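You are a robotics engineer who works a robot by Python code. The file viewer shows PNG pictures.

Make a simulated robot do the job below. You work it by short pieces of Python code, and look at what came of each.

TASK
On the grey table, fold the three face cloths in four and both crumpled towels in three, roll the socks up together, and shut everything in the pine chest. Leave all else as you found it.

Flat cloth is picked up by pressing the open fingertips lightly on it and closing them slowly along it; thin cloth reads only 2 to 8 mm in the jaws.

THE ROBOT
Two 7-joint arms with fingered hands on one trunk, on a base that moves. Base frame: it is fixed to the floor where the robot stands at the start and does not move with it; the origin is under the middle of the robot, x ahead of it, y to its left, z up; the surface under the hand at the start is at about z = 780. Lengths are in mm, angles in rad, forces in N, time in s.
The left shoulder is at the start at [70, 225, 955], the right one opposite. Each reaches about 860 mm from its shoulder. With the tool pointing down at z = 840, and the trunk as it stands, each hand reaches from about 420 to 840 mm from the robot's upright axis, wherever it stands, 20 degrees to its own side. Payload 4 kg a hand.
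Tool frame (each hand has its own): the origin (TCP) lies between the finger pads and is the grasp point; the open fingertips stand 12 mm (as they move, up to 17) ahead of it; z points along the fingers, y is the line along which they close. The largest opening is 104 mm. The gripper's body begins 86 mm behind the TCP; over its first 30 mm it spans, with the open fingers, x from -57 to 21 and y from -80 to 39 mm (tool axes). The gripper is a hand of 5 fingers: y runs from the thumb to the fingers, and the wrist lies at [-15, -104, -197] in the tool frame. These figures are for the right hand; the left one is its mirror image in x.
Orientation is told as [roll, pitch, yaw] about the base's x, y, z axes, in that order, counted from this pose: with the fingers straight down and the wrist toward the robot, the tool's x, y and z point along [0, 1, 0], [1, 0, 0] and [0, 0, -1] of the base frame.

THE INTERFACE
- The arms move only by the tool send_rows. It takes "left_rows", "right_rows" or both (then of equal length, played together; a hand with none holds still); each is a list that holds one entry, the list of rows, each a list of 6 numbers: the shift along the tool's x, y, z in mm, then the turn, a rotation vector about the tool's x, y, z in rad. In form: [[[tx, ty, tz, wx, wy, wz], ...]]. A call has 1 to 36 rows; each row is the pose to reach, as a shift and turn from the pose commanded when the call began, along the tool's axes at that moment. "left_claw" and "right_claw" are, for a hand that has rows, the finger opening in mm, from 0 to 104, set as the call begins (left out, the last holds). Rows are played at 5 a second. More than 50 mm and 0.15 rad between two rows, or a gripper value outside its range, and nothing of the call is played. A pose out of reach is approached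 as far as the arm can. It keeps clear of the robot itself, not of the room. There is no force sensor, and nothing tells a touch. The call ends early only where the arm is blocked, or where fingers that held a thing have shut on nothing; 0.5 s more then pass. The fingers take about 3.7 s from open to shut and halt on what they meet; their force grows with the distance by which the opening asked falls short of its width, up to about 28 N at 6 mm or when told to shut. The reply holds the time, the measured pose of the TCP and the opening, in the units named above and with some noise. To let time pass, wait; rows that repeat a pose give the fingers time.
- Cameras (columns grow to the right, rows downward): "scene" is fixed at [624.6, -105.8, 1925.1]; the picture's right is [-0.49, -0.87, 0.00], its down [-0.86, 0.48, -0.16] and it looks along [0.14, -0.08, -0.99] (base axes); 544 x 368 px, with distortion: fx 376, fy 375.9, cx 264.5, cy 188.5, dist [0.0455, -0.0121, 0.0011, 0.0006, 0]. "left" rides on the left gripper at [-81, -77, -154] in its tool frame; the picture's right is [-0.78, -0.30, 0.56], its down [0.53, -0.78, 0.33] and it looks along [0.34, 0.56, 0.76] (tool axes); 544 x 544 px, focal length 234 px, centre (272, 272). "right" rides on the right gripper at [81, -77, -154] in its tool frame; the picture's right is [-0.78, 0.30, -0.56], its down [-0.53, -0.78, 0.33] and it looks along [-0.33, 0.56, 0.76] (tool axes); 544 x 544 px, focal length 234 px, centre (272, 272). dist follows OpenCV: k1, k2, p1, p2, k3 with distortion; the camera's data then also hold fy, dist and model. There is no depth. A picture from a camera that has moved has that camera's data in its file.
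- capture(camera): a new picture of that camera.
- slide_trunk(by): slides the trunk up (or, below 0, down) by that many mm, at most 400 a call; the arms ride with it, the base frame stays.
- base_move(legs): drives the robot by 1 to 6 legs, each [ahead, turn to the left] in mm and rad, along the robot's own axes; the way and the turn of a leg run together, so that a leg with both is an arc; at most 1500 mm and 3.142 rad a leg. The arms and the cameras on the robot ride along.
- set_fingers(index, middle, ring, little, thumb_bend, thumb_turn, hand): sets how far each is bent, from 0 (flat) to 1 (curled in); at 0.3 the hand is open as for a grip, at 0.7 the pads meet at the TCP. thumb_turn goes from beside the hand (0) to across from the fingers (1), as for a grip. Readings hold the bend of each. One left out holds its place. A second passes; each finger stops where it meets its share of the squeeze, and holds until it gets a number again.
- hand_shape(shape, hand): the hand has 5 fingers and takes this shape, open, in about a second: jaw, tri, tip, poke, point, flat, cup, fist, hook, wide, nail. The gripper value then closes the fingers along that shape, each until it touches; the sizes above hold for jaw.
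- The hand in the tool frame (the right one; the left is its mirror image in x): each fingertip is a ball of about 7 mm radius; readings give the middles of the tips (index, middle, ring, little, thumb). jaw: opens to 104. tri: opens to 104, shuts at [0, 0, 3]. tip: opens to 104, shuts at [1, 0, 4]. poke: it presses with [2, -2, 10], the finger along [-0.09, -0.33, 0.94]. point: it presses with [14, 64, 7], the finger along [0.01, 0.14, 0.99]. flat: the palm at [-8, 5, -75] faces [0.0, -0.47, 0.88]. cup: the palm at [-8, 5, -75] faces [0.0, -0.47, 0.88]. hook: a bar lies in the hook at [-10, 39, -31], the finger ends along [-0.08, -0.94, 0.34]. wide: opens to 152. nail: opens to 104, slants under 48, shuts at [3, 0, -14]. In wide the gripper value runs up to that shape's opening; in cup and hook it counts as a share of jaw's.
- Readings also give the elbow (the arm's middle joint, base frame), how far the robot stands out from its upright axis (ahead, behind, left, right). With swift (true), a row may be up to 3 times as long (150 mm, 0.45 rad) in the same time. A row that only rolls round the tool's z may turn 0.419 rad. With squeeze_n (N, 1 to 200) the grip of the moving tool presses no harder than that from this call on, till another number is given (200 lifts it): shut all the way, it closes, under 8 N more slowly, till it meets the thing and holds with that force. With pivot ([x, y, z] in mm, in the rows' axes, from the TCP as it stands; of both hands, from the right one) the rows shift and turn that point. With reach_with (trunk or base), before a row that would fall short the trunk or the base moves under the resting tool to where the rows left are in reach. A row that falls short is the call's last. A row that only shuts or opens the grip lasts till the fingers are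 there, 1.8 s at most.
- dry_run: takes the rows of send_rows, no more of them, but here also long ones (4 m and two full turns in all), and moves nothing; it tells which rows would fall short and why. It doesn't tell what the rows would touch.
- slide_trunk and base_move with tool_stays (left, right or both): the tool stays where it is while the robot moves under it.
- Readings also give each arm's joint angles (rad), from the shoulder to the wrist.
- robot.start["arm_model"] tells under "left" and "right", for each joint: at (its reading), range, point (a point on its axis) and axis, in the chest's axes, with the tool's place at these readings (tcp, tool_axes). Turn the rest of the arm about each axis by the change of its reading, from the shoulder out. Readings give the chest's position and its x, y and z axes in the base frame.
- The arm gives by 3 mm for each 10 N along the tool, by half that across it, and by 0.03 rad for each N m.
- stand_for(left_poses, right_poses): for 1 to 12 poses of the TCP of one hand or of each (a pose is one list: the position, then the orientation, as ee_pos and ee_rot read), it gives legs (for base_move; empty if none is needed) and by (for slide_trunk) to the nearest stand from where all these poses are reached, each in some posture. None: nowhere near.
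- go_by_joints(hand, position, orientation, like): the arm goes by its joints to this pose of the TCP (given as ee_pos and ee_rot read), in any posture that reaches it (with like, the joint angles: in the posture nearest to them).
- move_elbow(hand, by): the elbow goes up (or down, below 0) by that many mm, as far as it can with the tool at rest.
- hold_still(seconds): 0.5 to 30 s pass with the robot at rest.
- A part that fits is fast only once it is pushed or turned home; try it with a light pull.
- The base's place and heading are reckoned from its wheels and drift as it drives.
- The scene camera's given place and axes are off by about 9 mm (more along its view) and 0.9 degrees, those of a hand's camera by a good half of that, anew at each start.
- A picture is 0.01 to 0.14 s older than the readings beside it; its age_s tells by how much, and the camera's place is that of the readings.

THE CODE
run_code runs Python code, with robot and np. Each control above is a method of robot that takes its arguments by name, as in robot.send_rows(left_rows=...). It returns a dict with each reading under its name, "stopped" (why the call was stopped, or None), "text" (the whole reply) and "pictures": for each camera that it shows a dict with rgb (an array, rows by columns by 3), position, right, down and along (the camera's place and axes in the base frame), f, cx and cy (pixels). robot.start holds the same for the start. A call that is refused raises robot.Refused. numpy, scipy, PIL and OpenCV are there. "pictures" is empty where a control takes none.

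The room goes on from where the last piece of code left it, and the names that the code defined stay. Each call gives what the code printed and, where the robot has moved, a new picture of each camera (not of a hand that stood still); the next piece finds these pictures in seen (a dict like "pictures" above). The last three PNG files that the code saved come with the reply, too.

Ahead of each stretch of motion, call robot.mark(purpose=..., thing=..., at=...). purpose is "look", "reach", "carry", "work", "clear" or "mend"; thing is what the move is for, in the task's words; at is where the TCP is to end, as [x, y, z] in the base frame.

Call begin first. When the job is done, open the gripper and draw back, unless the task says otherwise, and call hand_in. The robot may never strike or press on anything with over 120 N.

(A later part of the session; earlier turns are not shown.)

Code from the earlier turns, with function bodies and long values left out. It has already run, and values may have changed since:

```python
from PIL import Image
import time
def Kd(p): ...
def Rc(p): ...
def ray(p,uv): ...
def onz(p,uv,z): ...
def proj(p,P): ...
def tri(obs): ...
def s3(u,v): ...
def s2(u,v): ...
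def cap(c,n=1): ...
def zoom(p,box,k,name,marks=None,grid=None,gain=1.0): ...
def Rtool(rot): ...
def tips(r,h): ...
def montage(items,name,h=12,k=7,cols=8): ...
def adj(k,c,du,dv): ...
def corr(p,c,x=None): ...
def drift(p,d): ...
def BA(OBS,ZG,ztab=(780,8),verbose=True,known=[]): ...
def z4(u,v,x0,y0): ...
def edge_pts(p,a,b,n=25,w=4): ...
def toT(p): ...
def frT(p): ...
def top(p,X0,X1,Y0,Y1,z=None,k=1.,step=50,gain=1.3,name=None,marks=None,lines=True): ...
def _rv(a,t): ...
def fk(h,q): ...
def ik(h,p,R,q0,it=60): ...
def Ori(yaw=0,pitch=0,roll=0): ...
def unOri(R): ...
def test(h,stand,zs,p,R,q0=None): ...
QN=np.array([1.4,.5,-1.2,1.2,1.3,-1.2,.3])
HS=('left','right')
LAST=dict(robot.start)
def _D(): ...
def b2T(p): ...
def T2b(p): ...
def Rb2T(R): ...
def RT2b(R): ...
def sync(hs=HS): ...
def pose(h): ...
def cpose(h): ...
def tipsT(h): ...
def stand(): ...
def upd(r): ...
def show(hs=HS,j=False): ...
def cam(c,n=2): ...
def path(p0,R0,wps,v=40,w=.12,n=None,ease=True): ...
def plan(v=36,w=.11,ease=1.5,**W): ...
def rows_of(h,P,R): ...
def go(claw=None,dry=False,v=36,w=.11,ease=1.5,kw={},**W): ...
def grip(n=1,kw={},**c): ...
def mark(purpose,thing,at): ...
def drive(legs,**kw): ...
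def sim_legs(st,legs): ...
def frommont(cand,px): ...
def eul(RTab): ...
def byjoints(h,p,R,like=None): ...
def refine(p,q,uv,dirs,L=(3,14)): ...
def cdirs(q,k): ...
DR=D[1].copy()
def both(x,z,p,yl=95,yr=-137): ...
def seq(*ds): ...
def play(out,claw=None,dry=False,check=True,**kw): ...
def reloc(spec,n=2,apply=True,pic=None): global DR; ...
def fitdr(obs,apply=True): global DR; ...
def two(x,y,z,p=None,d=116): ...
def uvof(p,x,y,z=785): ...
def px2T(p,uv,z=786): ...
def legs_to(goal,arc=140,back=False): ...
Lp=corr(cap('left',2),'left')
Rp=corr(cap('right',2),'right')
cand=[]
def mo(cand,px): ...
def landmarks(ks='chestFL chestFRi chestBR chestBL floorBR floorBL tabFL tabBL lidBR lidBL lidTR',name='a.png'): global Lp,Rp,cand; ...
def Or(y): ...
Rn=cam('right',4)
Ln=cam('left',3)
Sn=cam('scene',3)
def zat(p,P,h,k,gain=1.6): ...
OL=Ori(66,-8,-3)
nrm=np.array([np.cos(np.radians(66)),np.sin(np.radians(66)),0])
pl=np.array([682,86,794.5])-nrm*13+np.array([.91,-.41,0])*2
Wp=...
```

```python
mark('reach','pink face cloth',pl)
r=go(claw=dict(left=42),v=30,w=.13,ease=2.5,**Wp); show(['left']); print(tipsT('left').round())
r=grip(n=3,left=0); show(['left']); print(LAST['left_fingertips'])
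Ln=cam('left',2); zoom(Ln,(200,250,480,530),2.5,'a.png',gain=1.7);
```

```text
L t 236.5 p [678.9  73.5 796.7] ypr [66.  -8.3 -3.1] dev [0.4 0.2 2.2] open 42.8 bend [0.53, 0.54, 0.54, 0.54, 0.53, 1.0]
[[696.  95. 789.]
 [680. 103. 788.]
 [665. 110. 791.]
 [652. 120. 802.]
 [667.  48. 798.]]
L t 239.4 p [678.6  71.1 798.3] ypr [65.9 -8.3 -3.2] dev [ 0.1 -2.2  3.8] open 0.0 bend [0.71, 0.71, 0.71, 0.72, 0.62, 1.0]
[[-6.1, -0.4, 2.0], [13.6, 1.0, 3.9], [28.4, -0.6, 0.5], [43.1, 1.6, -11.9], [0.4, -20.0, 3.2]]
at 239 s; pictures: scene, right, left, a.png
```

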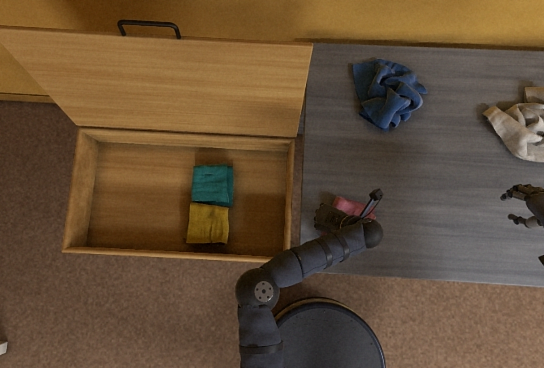

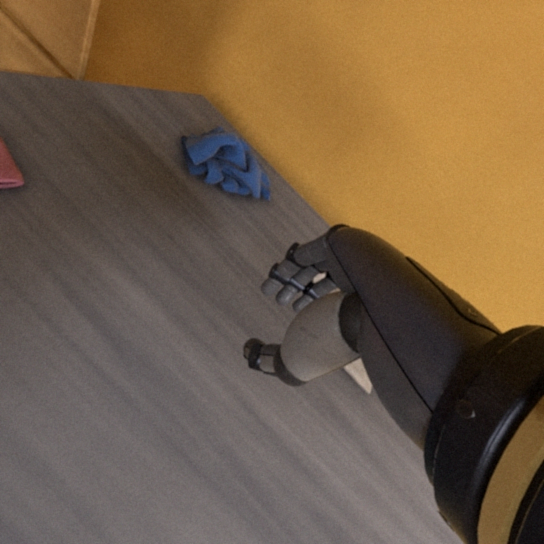

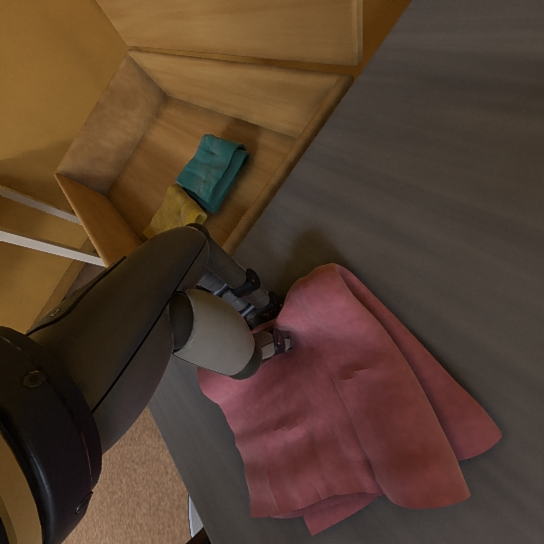

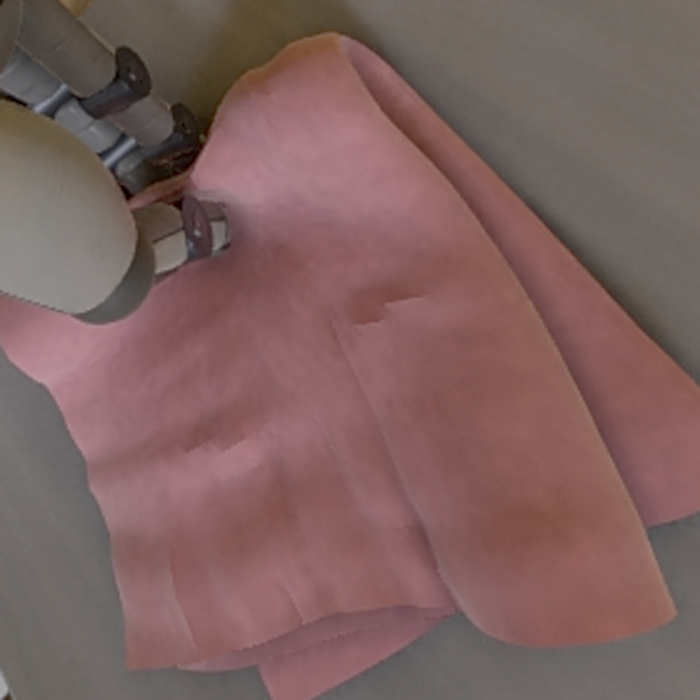

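```python
Oc=Ori(0,-16,-3); y=288
mark('carry','pink face cloth',(715,y,662))
r=go(v=22,w=.09,ease=3,left=[(pl+[0,0,50],None),((640,120,915),Ori(50,-8,-3)),((510,240,915),None),((482,y-4,865),Oc),((505,y,822),Oc),((565,y,790),Oc),((602,y,735),Oc),((622,y,684),Oc),((660,y,664),Oc),((715,y,662),Oc)]); show(['left'])
Ln=cam('left',3); top(Ln,540,780,180,420,k=3,z=650,gain=1.9,name='a.png');
```

```text
L t 247.7 p [715.3 287.6 662.1] ypr [  0.1 -16.   -2.9] dev [ 0.3 -0.4  0.1] open 0.0 bend [0.7, 0.71, 0.72, 0.72, 0.63, 0.99]
at 248 s; pictures: scene, left, a.png
```

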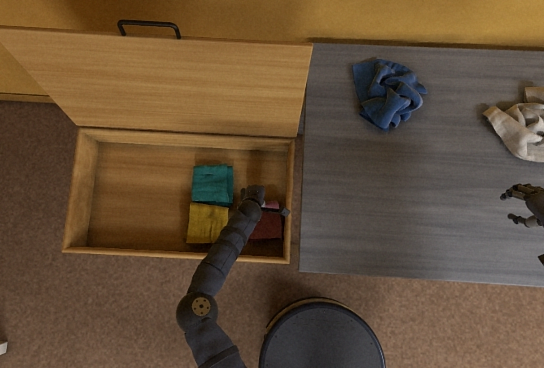

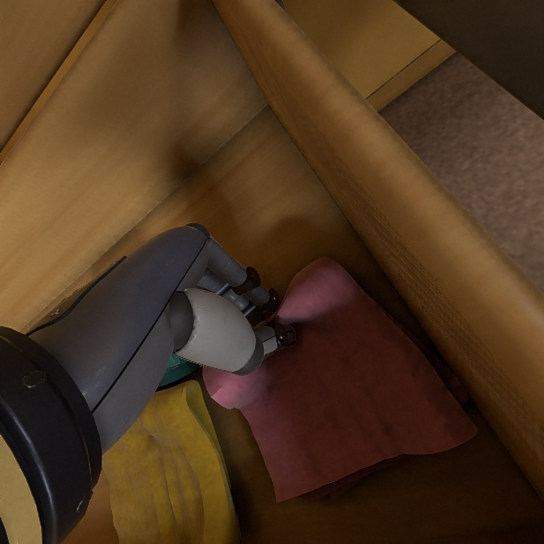

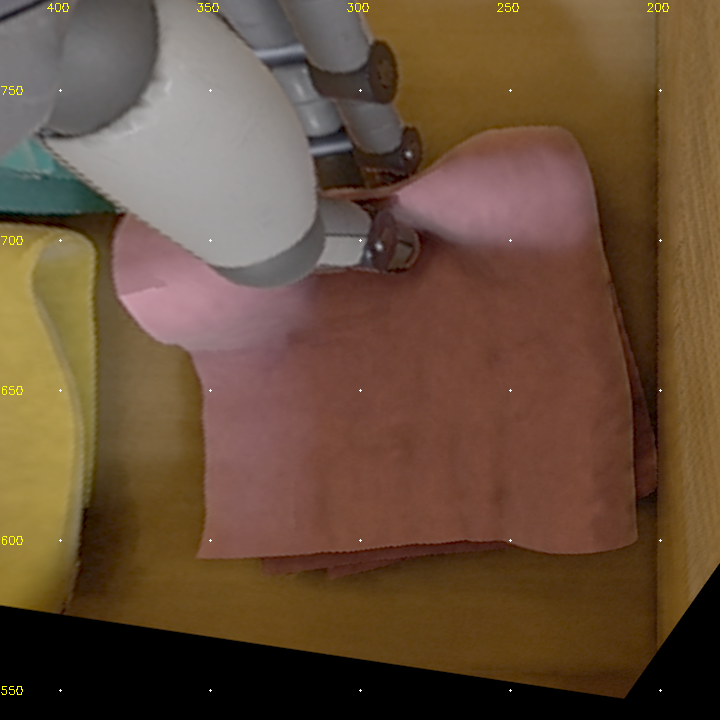

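```python
mark('clear','pink face cloth',(700,150,960))
r=go(claw=dict(left=36),v=4,ease=.5,left=[((722,y,666),None)])
r=go(v=30,left=[((738,y,700),Ori(0,-10,-3)),((735,y-10,820),None),((715,130,950),Ori(-15,12,-3))]); show()
Sn=cam('scene',8);Ln=cam('left',4);Rn=cam('right',4)
top(Sn,530,920,180,560,k=2,z=655,gain=1.9,name='a.png')
Image.fromarray(np.hstack([top(Sn,920,1240,-260,60,k=2.4,z=810,gain=2.0),zat(Ln,[1080,-100,810],64,6,2.0)])).save('b.png')
```

```text
L t 251.9 p [715.3 129.5 949.9] ypr [-15.   11.9  -2.8] dev [ 0.3 -0.5 -0.1] open 37.1 bend [0.56, 0.56, 0.56, 0.56, 0.55, 1.0]
R t 251.9 p [ 715.2 -370.5  935. ] ypr [20.1 10.   4.8] dev [ 0.2 -0.5  0. ] open 37.1 bend [0.56, 0.56, 0.56, 0.56, 0.56, 1.0]
at 252 s; pictures: scene, left, a.png, b.png
```

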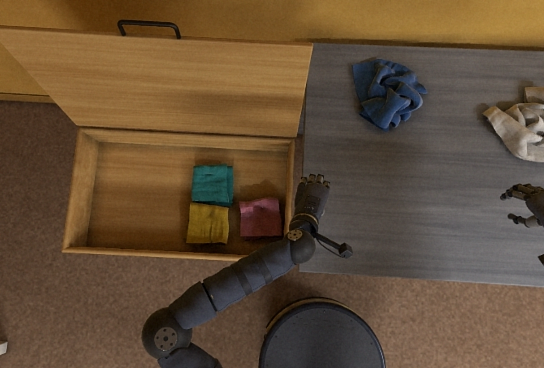

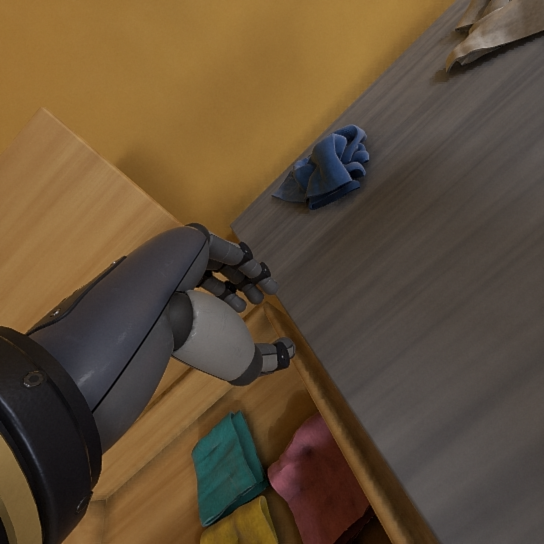

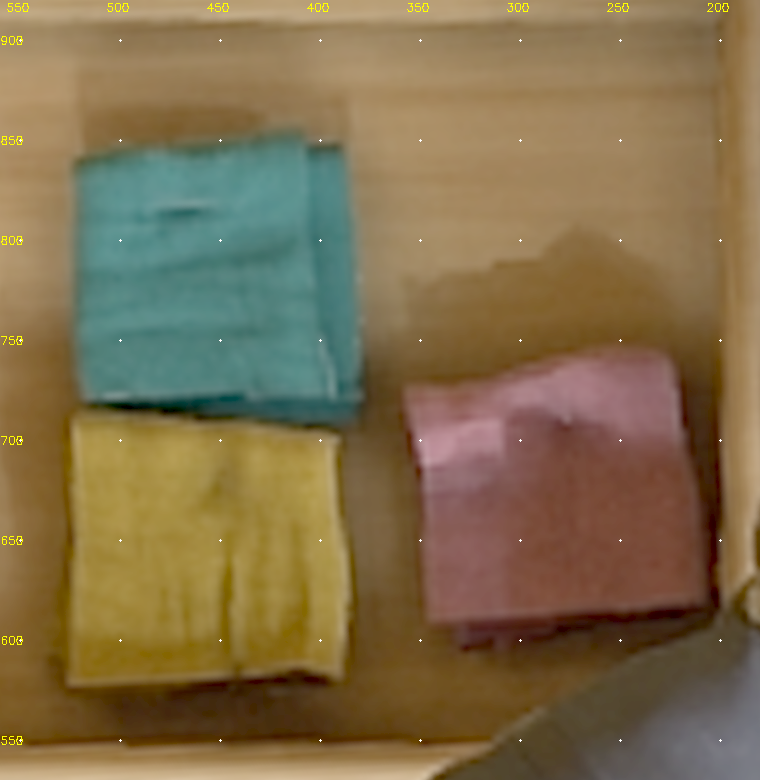

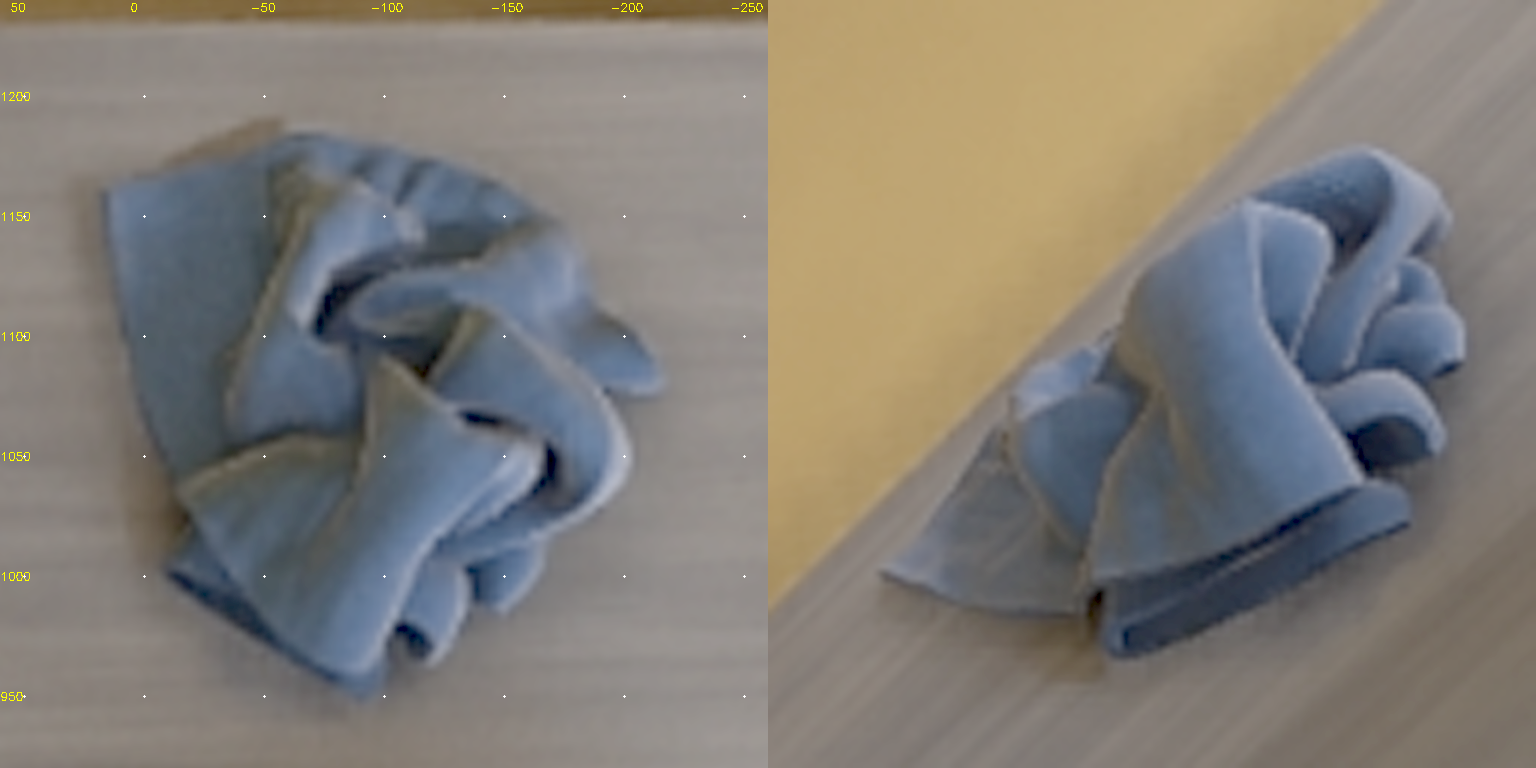

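```python
lg=legs_to(np.array([365,-225,0.]),arc=150); print(np.round(lg))
mark('reach','blue towel',(990,-95,950))
drive(lg); show(); print(LAST['stands out'])
landmarks('tabBL lidBR chestBR lidTR tabFL')
Ln=drift(Lp,DR);Rn=drift(Rp,DR)
Image.fromarray(np.hstack([zat(Ln,[1090,-110,810],130,3,2.0),zat(Rn,[1090,-110,810],65,6,2.0)])).save('b.png')
```

```text
[[  0. -47.]
 [224.   0.]
 [150.  48.]]
stand [ 367.7 -219.9    0.7]
L t 258.3 p [992.  -74.  949.8] ypr [-13.6  11.8  -2.9] dev [0. 0. 0.] open 37.1 bend [0.56, 0.56, 0.56, 0.56, 0.55, 1.0]
R t 258.3 p [1005.7 -573.8  935. ] ypr [21.7  9.9  4.9] dev [0. 0. 0.] open 37.1 bend [0.56, 0.56, 0.56, 0.56, 0.56, 1.0]
[700.0, 270.0, 520.0, 580.0]
at 258 s; pictures: scene, right, left, a.png, b.png
```

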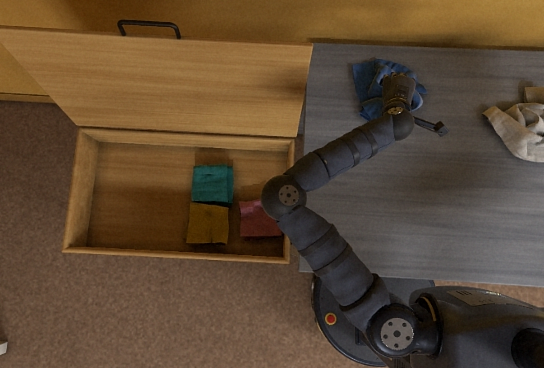

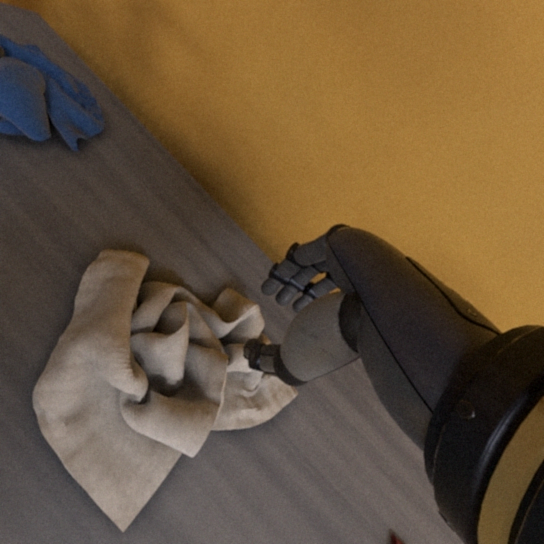

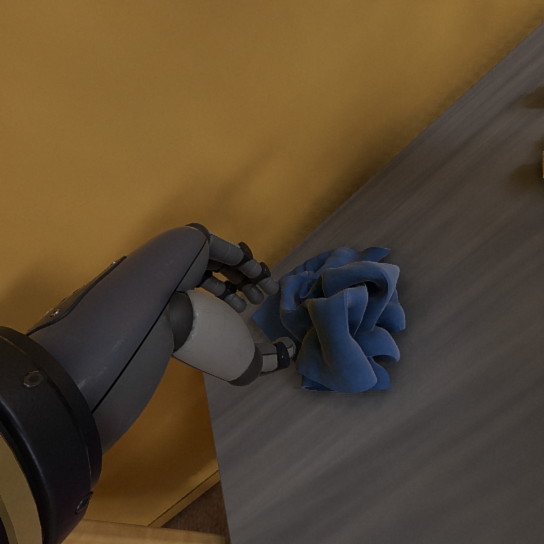

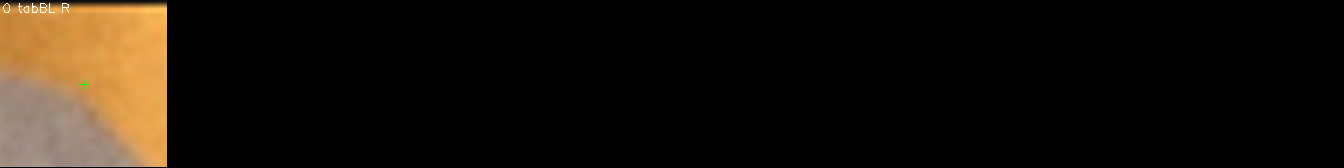

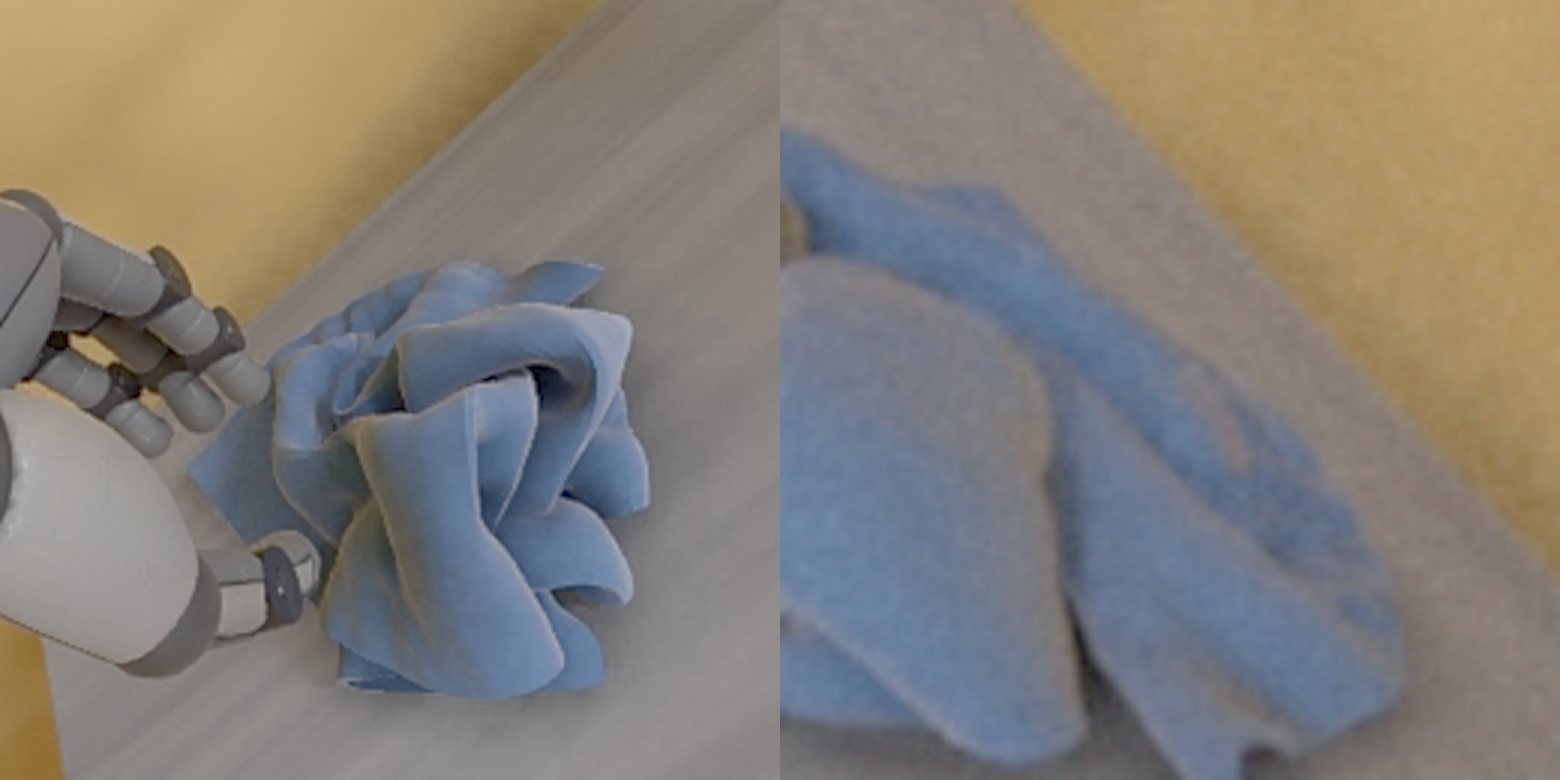

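```python
Ln=cam('left',4);Rn=cam('right',5);Sn=cam('scene',5)
Image.fromarray(np.hstack([top(Ln,900,1270,-270,180,k=1.7,z=785,gain=1.8),top(Sn,900,1270,-270,180,k=1.7,z=785,gain=1.8)])).save('a.png')
zoom(Rn,(0,10,130,170),6,'b.png',gain=2.0)
zoom(Rn,(15,230,315,544),3.5,'c.png',gain=1.4);
```

```text
at 258 s; pictures: a.png, b.png, c.png
```

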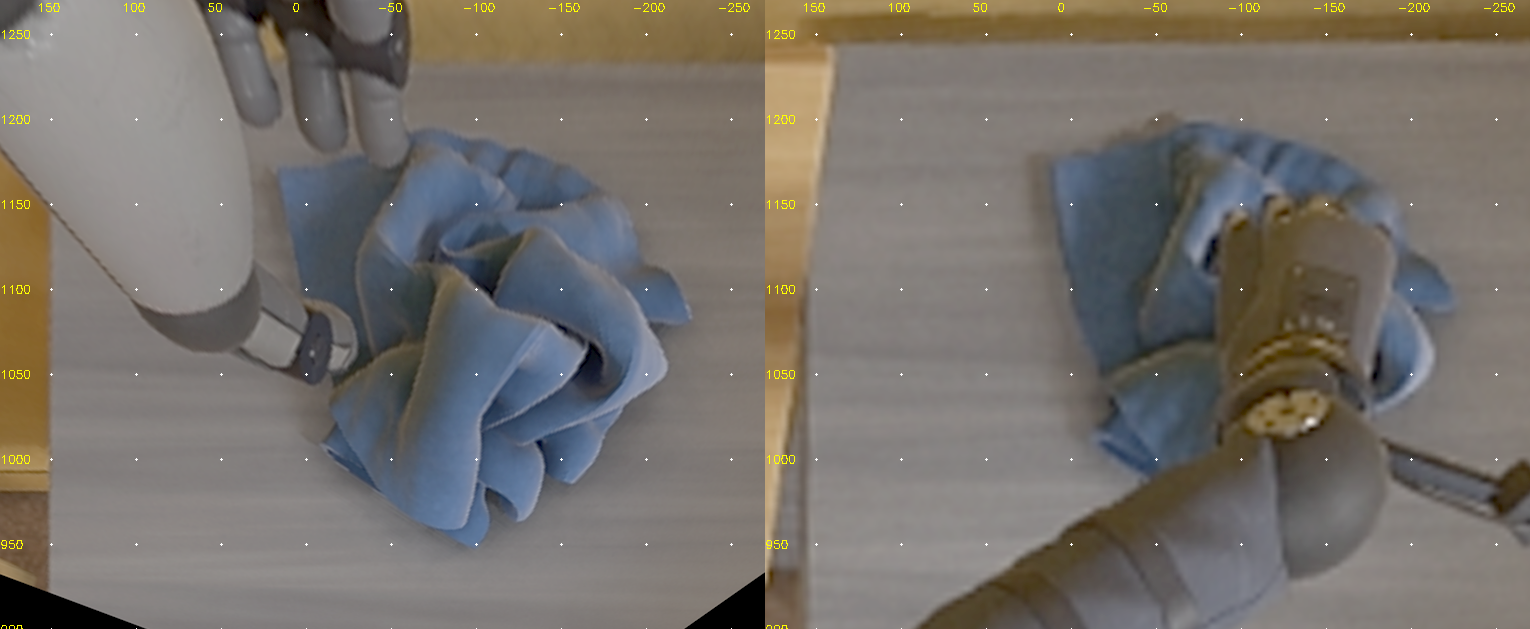

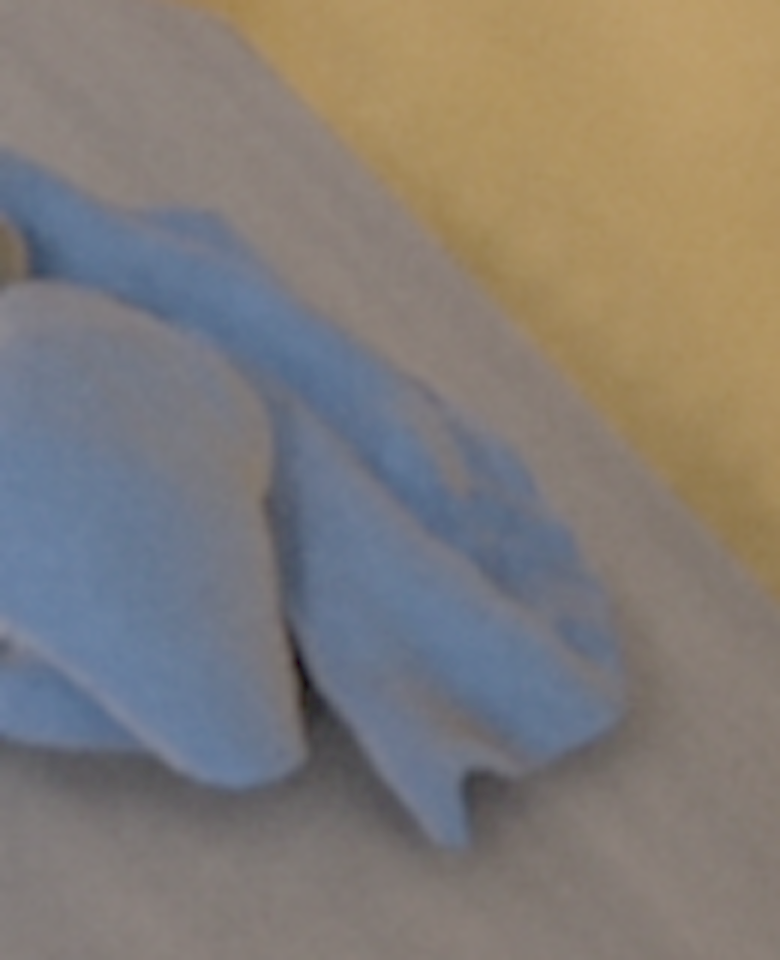

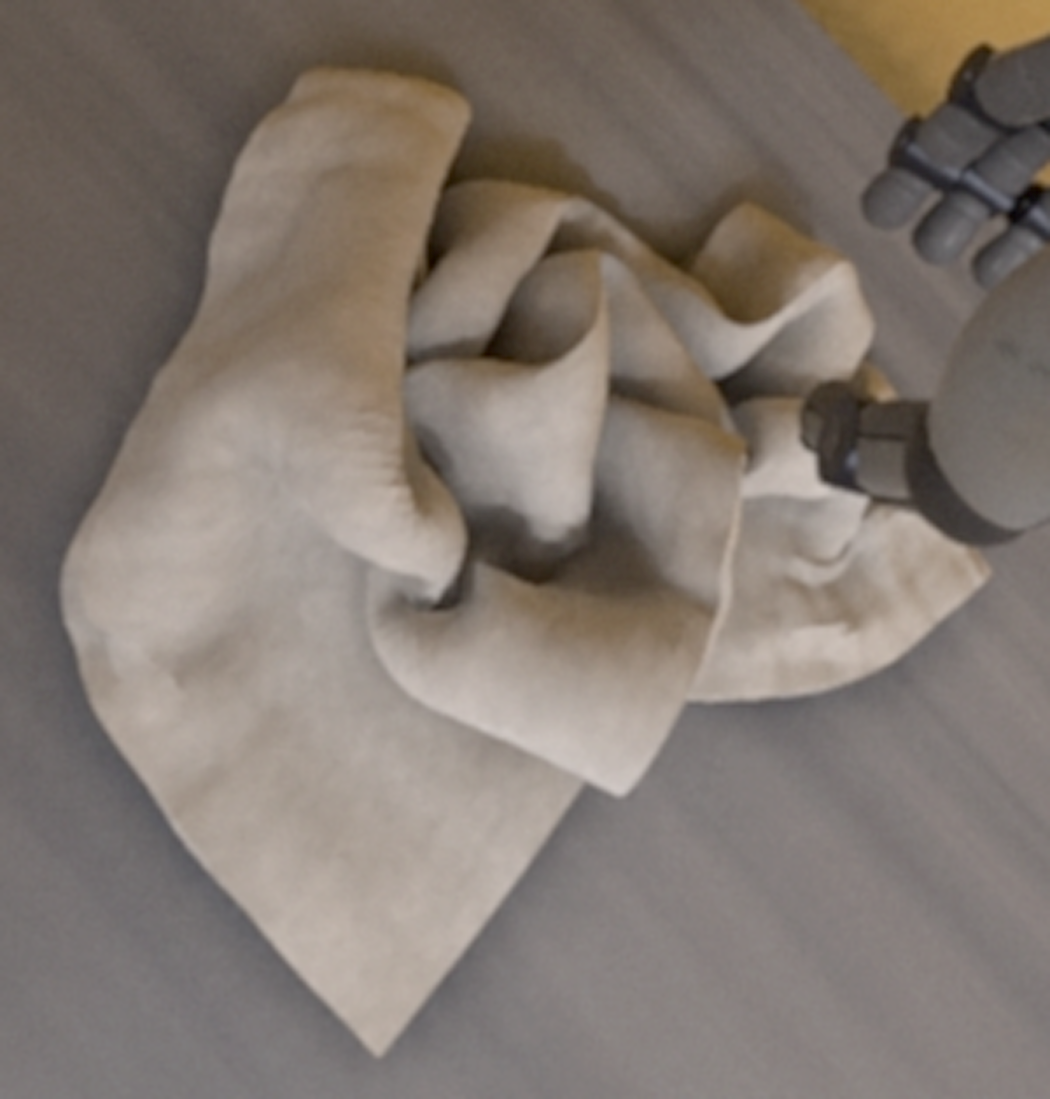

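```python
def triT(*o): X_,e=tri(o); return toT(X_).round(1),e
def z6(u,v,x0,y0,k): return [(u+.5)/k-.5+x0,(v+.5)/k-.5+y0]
zoom(Ln,(330,235,420,325),9,'a.png',gain=2.0,grid=10)
uA=proj(Ln,frT([1171,16,785])); print('A',triT((Ln,uA),(Sn,proj(Sn,frT([1178,11,785])))))
uB=proj(Ln,frT([1082,-225,785])); print(uB,'B',triT((Ln,uB),(Rn,z6(455,848,0,10,6))))
print('loop',triT((Ln,proj(Ln,frT([1052,-211,785]))),(Rn,z6(240,785,0,10,6))))
for n,uv in dict(notch=(472,768),e1=(520,775),e2=(625,710),base=(300,630)).items(): print(n,[px2T(Rn,z6(*uv,0,10,6),z).round() for z in (786,800)])
print('white corners',px2T(Rn,z6(380,1055,15,230,3.5)),px2T(Rn,z6(992,572,15,230,3.5)))
```

```text
A (array([1173.2,   13.8,  787.3]), [2.1, 1.3])
[389.6 250. ] B (array([1079.6, -224. ,  787.6]), [0.4, 0.4])
loop (array([1046.3, -208.3,  793.7]), [0.3, 0.3])
notch [array([1100., -196.,  786.]), array([1090., -213.,  800.])]
e1 [array([1109., -199.,  786.]), array([1099., -216.,  800.])]
e2 [array([1151., -176.,  786.]), array([1139., -194.,  800.])]
base [array([1091., -148.,  786.]), array([1081., -167.,  800.])]
white corners [ 871.9 -619.3  786. ] [1073.1 -700.4  786. ]
at 258 s; pictures: a.png
```

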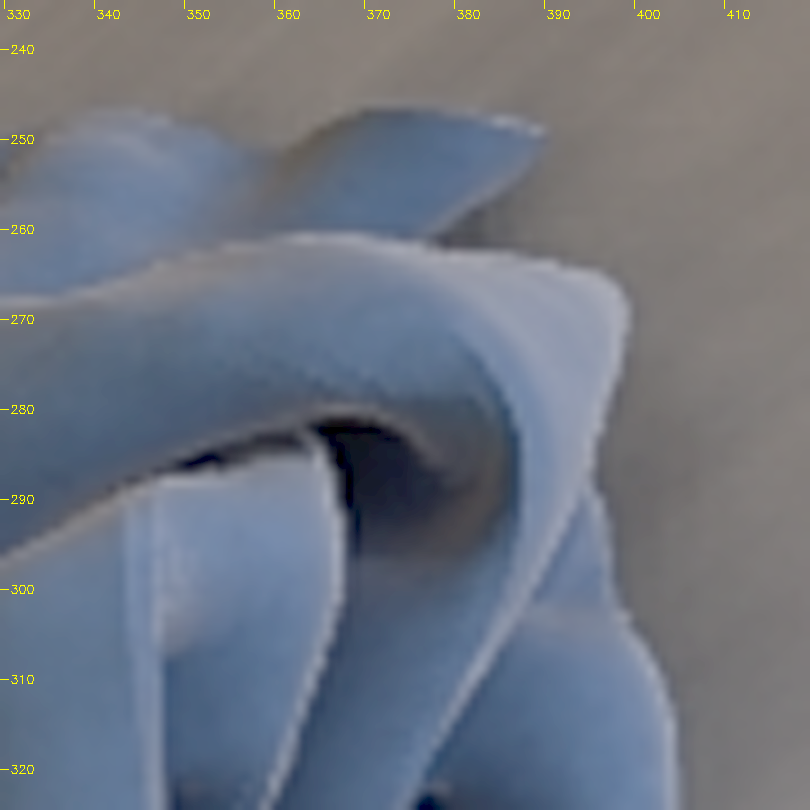

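```python
OL=Ori(0,1.2,-4);OR_=Ori(55,0,4)
pl=np.array([1137,-6,792.]);pr=np.array([1087,-216,791.])
W=dict(left=[((1070,-25,915),None),(pl+[-5,4,55],OL),(pl,OL)],right=[((1045,-340,900),None),(pr+[-6,-14,50],OR_),(pr,OR_)])
mark('reach','blue towel',pl)
r=go(claw=dict(left=44,right=46),ease=3,v=28,**W); show()
for h in HS: print(tipsT(h).round())
Ln=cam('left',2);Rn=cam('right',2)
Image.fromarray(np.hstack([zoom(Ln,(190,210,410,430),3,None,gain=2),zoom(Rn,(134,210,354,430),3,None,gain=2)])).save('a.png')
```

```text
L t 262.6 p [1136.4   -6.2  794.7] ypr [ 0.1  1.4 -4.2] dev [-0.6 -0.2  2.7] open 44.2 bend [0.53, 0.53, 0.53, 0.53, 0.53, 1.0]
R t 262.6 p [1086.7 -215.8  795.3] ypr [55.   0.3  3.8] dev [-0.3  0.2  4.3] open 45.6 bend [0.53, 0.53, 0.53, 0.52, 0.53, 1.0]
[[1165.  -13.  791.]
 [1166.    5.  791.]
 [1165.   22.  793.]
 [1167.   38.  804.]
 [1106.   -6.  792.]]
[[1098. -189.  793.]
 [1112. -198.  791.]
 [1127. -208.  793.]
 [1141. -215.  805.]
 [1069. -241.  792.]]
at 263 s; pictures: scene, right, left, a.png
```

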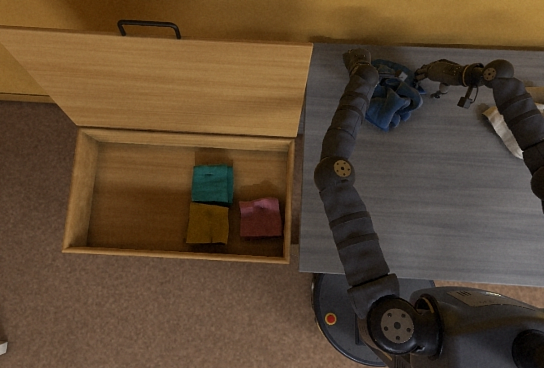

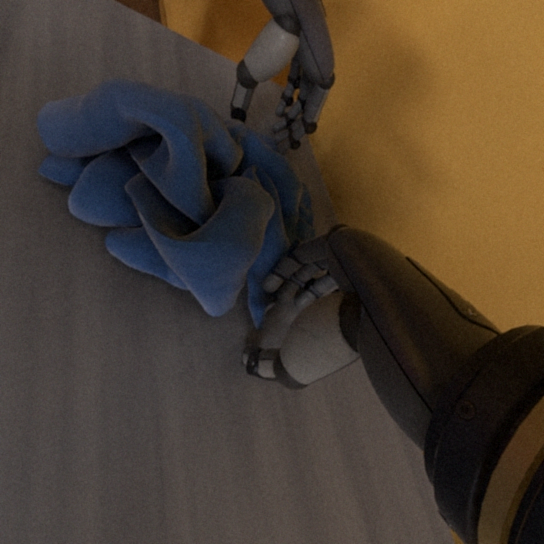

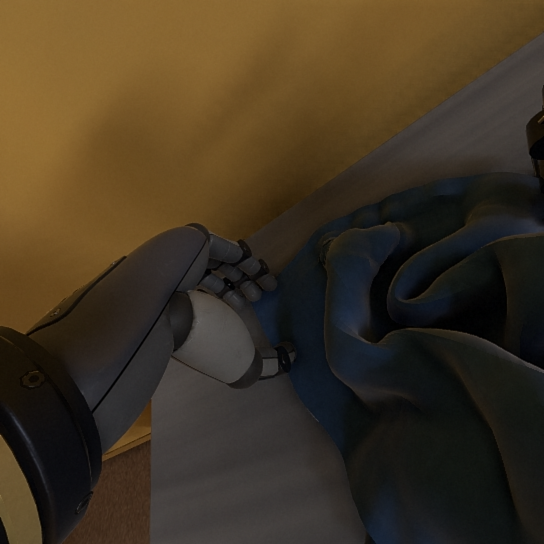

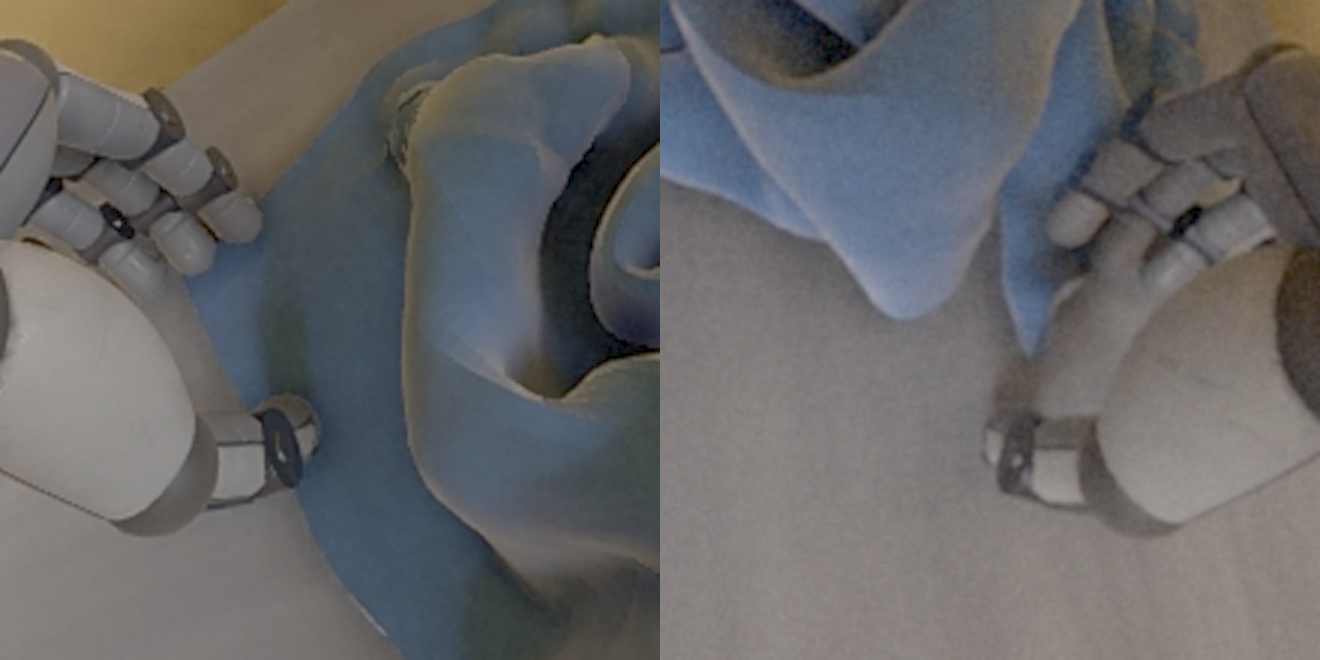

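```python
mark('work','blue towel',pl+[-30,0,70])
r=grip(n=3,left=0,right=0); show()
for h in HS: print(LAST[h+'_fingertips'])
Ln=cam('left',2);Rn=cam('right',2)
Image.fromarray(np.hstack([zoom(Ln,(210,250,370,410),4,None,gain=2),zoom(Rn,(174,250,334,410),4,None,gain=2)])).save('a.png')
```

```text
L t 265.3 p [1136.4   -6.2  795.1] ypr [ 0.1  1.4 -4.2] dev [-0.6 -0.2  3.1] open 0.0 bend [0.69, 0.71, 0.72, 0.72, 0.69, 1.0]
R t 265.3 p [1087.9 -215.   796.7] ypr [54.9  0.4  3.8] dev [0.9 1.  5.7] open 0.0 bend [0.65, 0.72, 0.72, 0.72, 0.7, 1.0]
[[-6.9, 4.3, 5.3], [12.4, 2.2, 3.3], [28.4, -0.9, 0.3], [43.3, 2.2, -12.2], [-1.1, -9.6, 2.6]]
[[8.2, 8.3, 5.7], [-8.1, -1.2, 2.5], [-27.8, -0.4, 1.2], [-43.4, 2.3, -12.1], [0.8, -3.6, 3.0]]
at 265 s; pictures: scene, right, left, a.png
```

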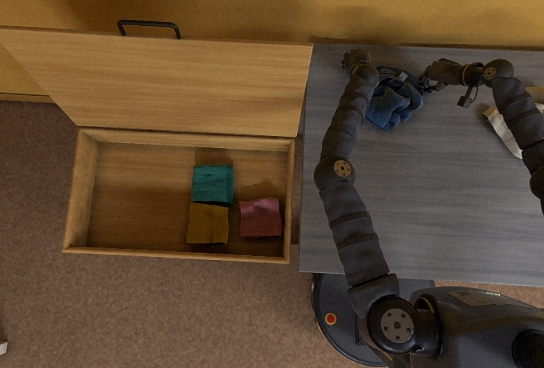

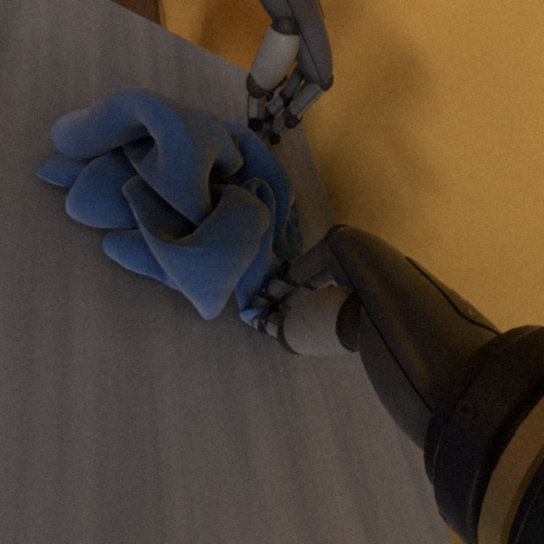

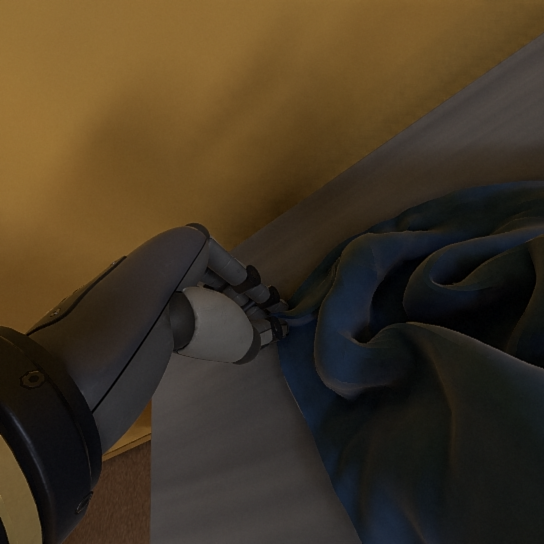

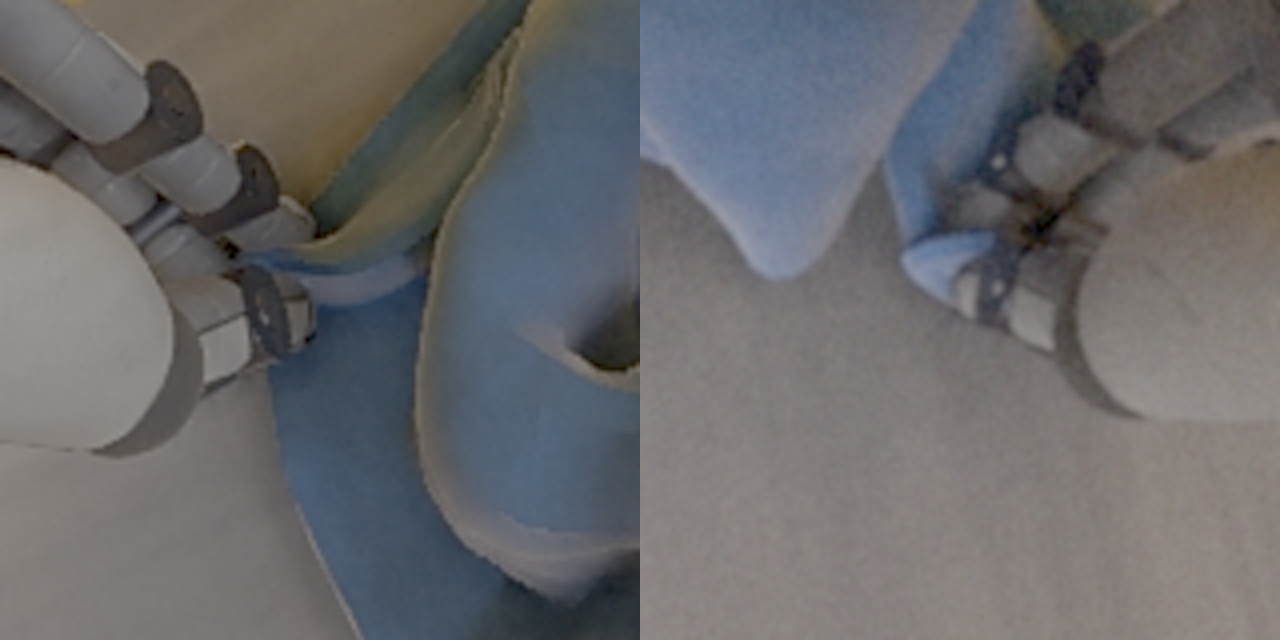

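```python
r=go(v=16,ease=3,left=[(pl+[-8,0,50],None),((1040,0,980),Ori(-8,8,-5))],right=[(pr+[0,-3,50],None),((1030,-240,980),Ori(25,8,5))]); show()
time.sleep(1)
Ln=cam('left',1);Rn=cam('right',1)
Image.fromarray(np.hstack([zoom(Ln,(220,130,544,500),2.2,None,gain=2),zoom(Rn,(0,130,324,500),2.2,None,gain=2)])).save('a.png')
```

```text
L t 269.0 p [1039.5    0.2  980.5] ypr [-8.1  7.7 -4.8] dev [-0.5  0.2  0.5] open 0.0 bend [0.68, 0.71, 0.72, 0.72, 0.69, 1.0]
R t 269.0 p [1030.  -240.6  980.6] ypr [25.   7.8  4.9] dev [-0.  -0.6  0.6] open 0.0 bend [0.65, 0.72, 0.72, 0.72, 0.7, 1.0]
at 269 s; pictures: scene, right, left, a.png
```

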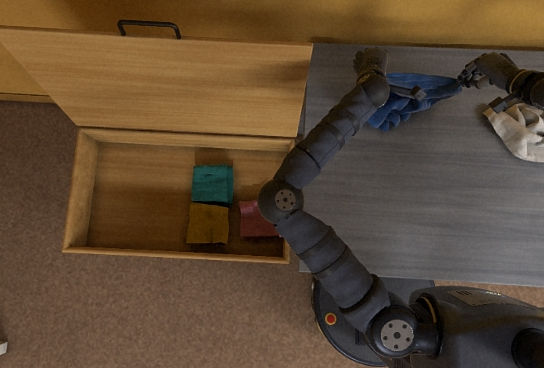

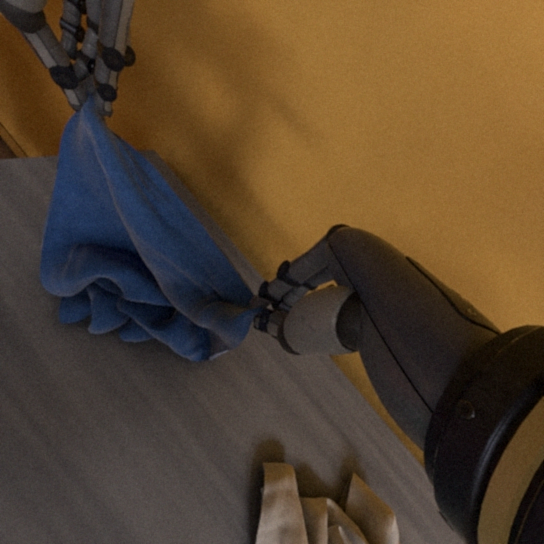

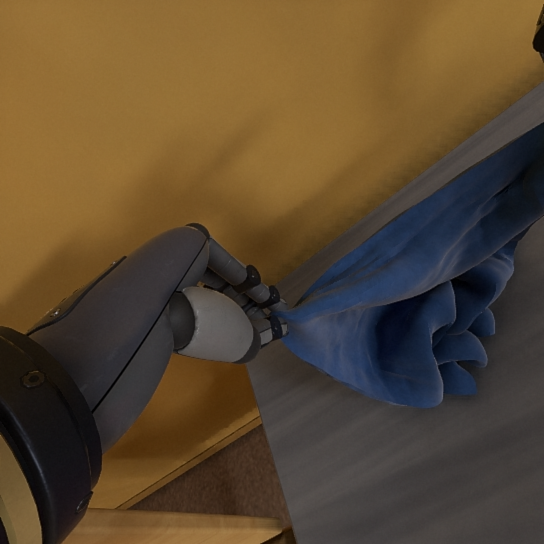

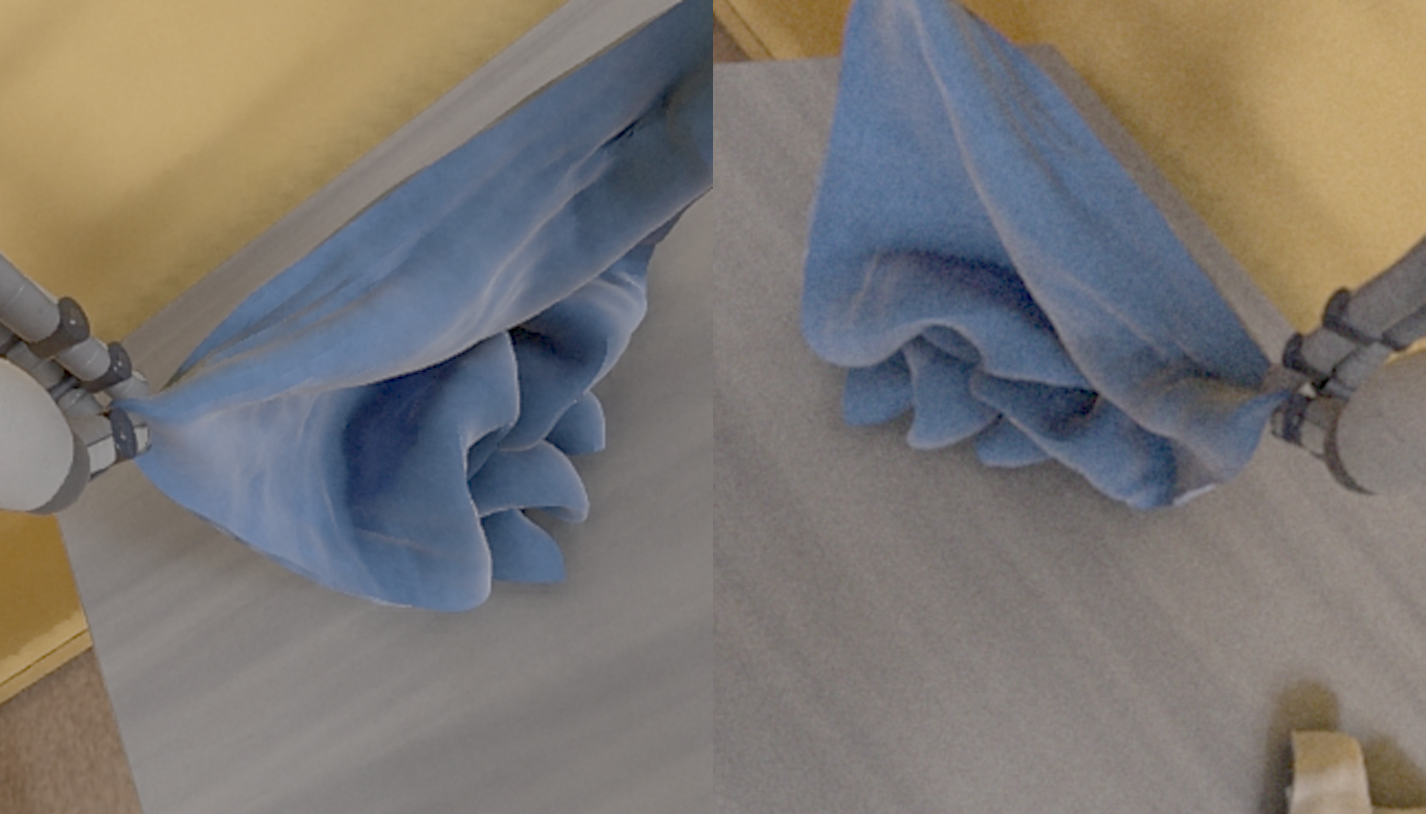

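```python
mark('work','blue towel',(900,-5,1320))
r=go(v=20,ease=2.5,left=[((985,0,1060),None),((900,-8,1130),Ori(-8,10,-5))],right=[((980,-255,1060),None),((900,-275,1130),Ori(12,10,5))])
r=upd(robot.slide_trunk(by=190)); sync(); show()
time.sleep(2)
Ln=cam('left',1);Rn=cam('right',1)
Image.fromarray(np.hstack([zoom(Ln,(220,130,544,500),2.2,None,gain=2),zoom(Rn,(0,100,324,470),2.2,None,gain=2)])).save('a.png')
```

```text
L t 275.3 p [ 899.5  -10.1 1319.4] ypr [-8.2 10.2 -5.3] dev [0. 0. 0.] open 0.0 bend [0.68, 0.71, 0.72, 0.72, 0.7, 1.0]
R t 275.3 p [ 899.6 -273.6 1319.1] ypr [11.9  9.8  5.3] dev [0. 0. 0.] open 0.0 bend [0.65, 0.72, 0.72, 0.72, 0.7, 1.0]
at 277 s; pictures: scene, right, left, a.png
```

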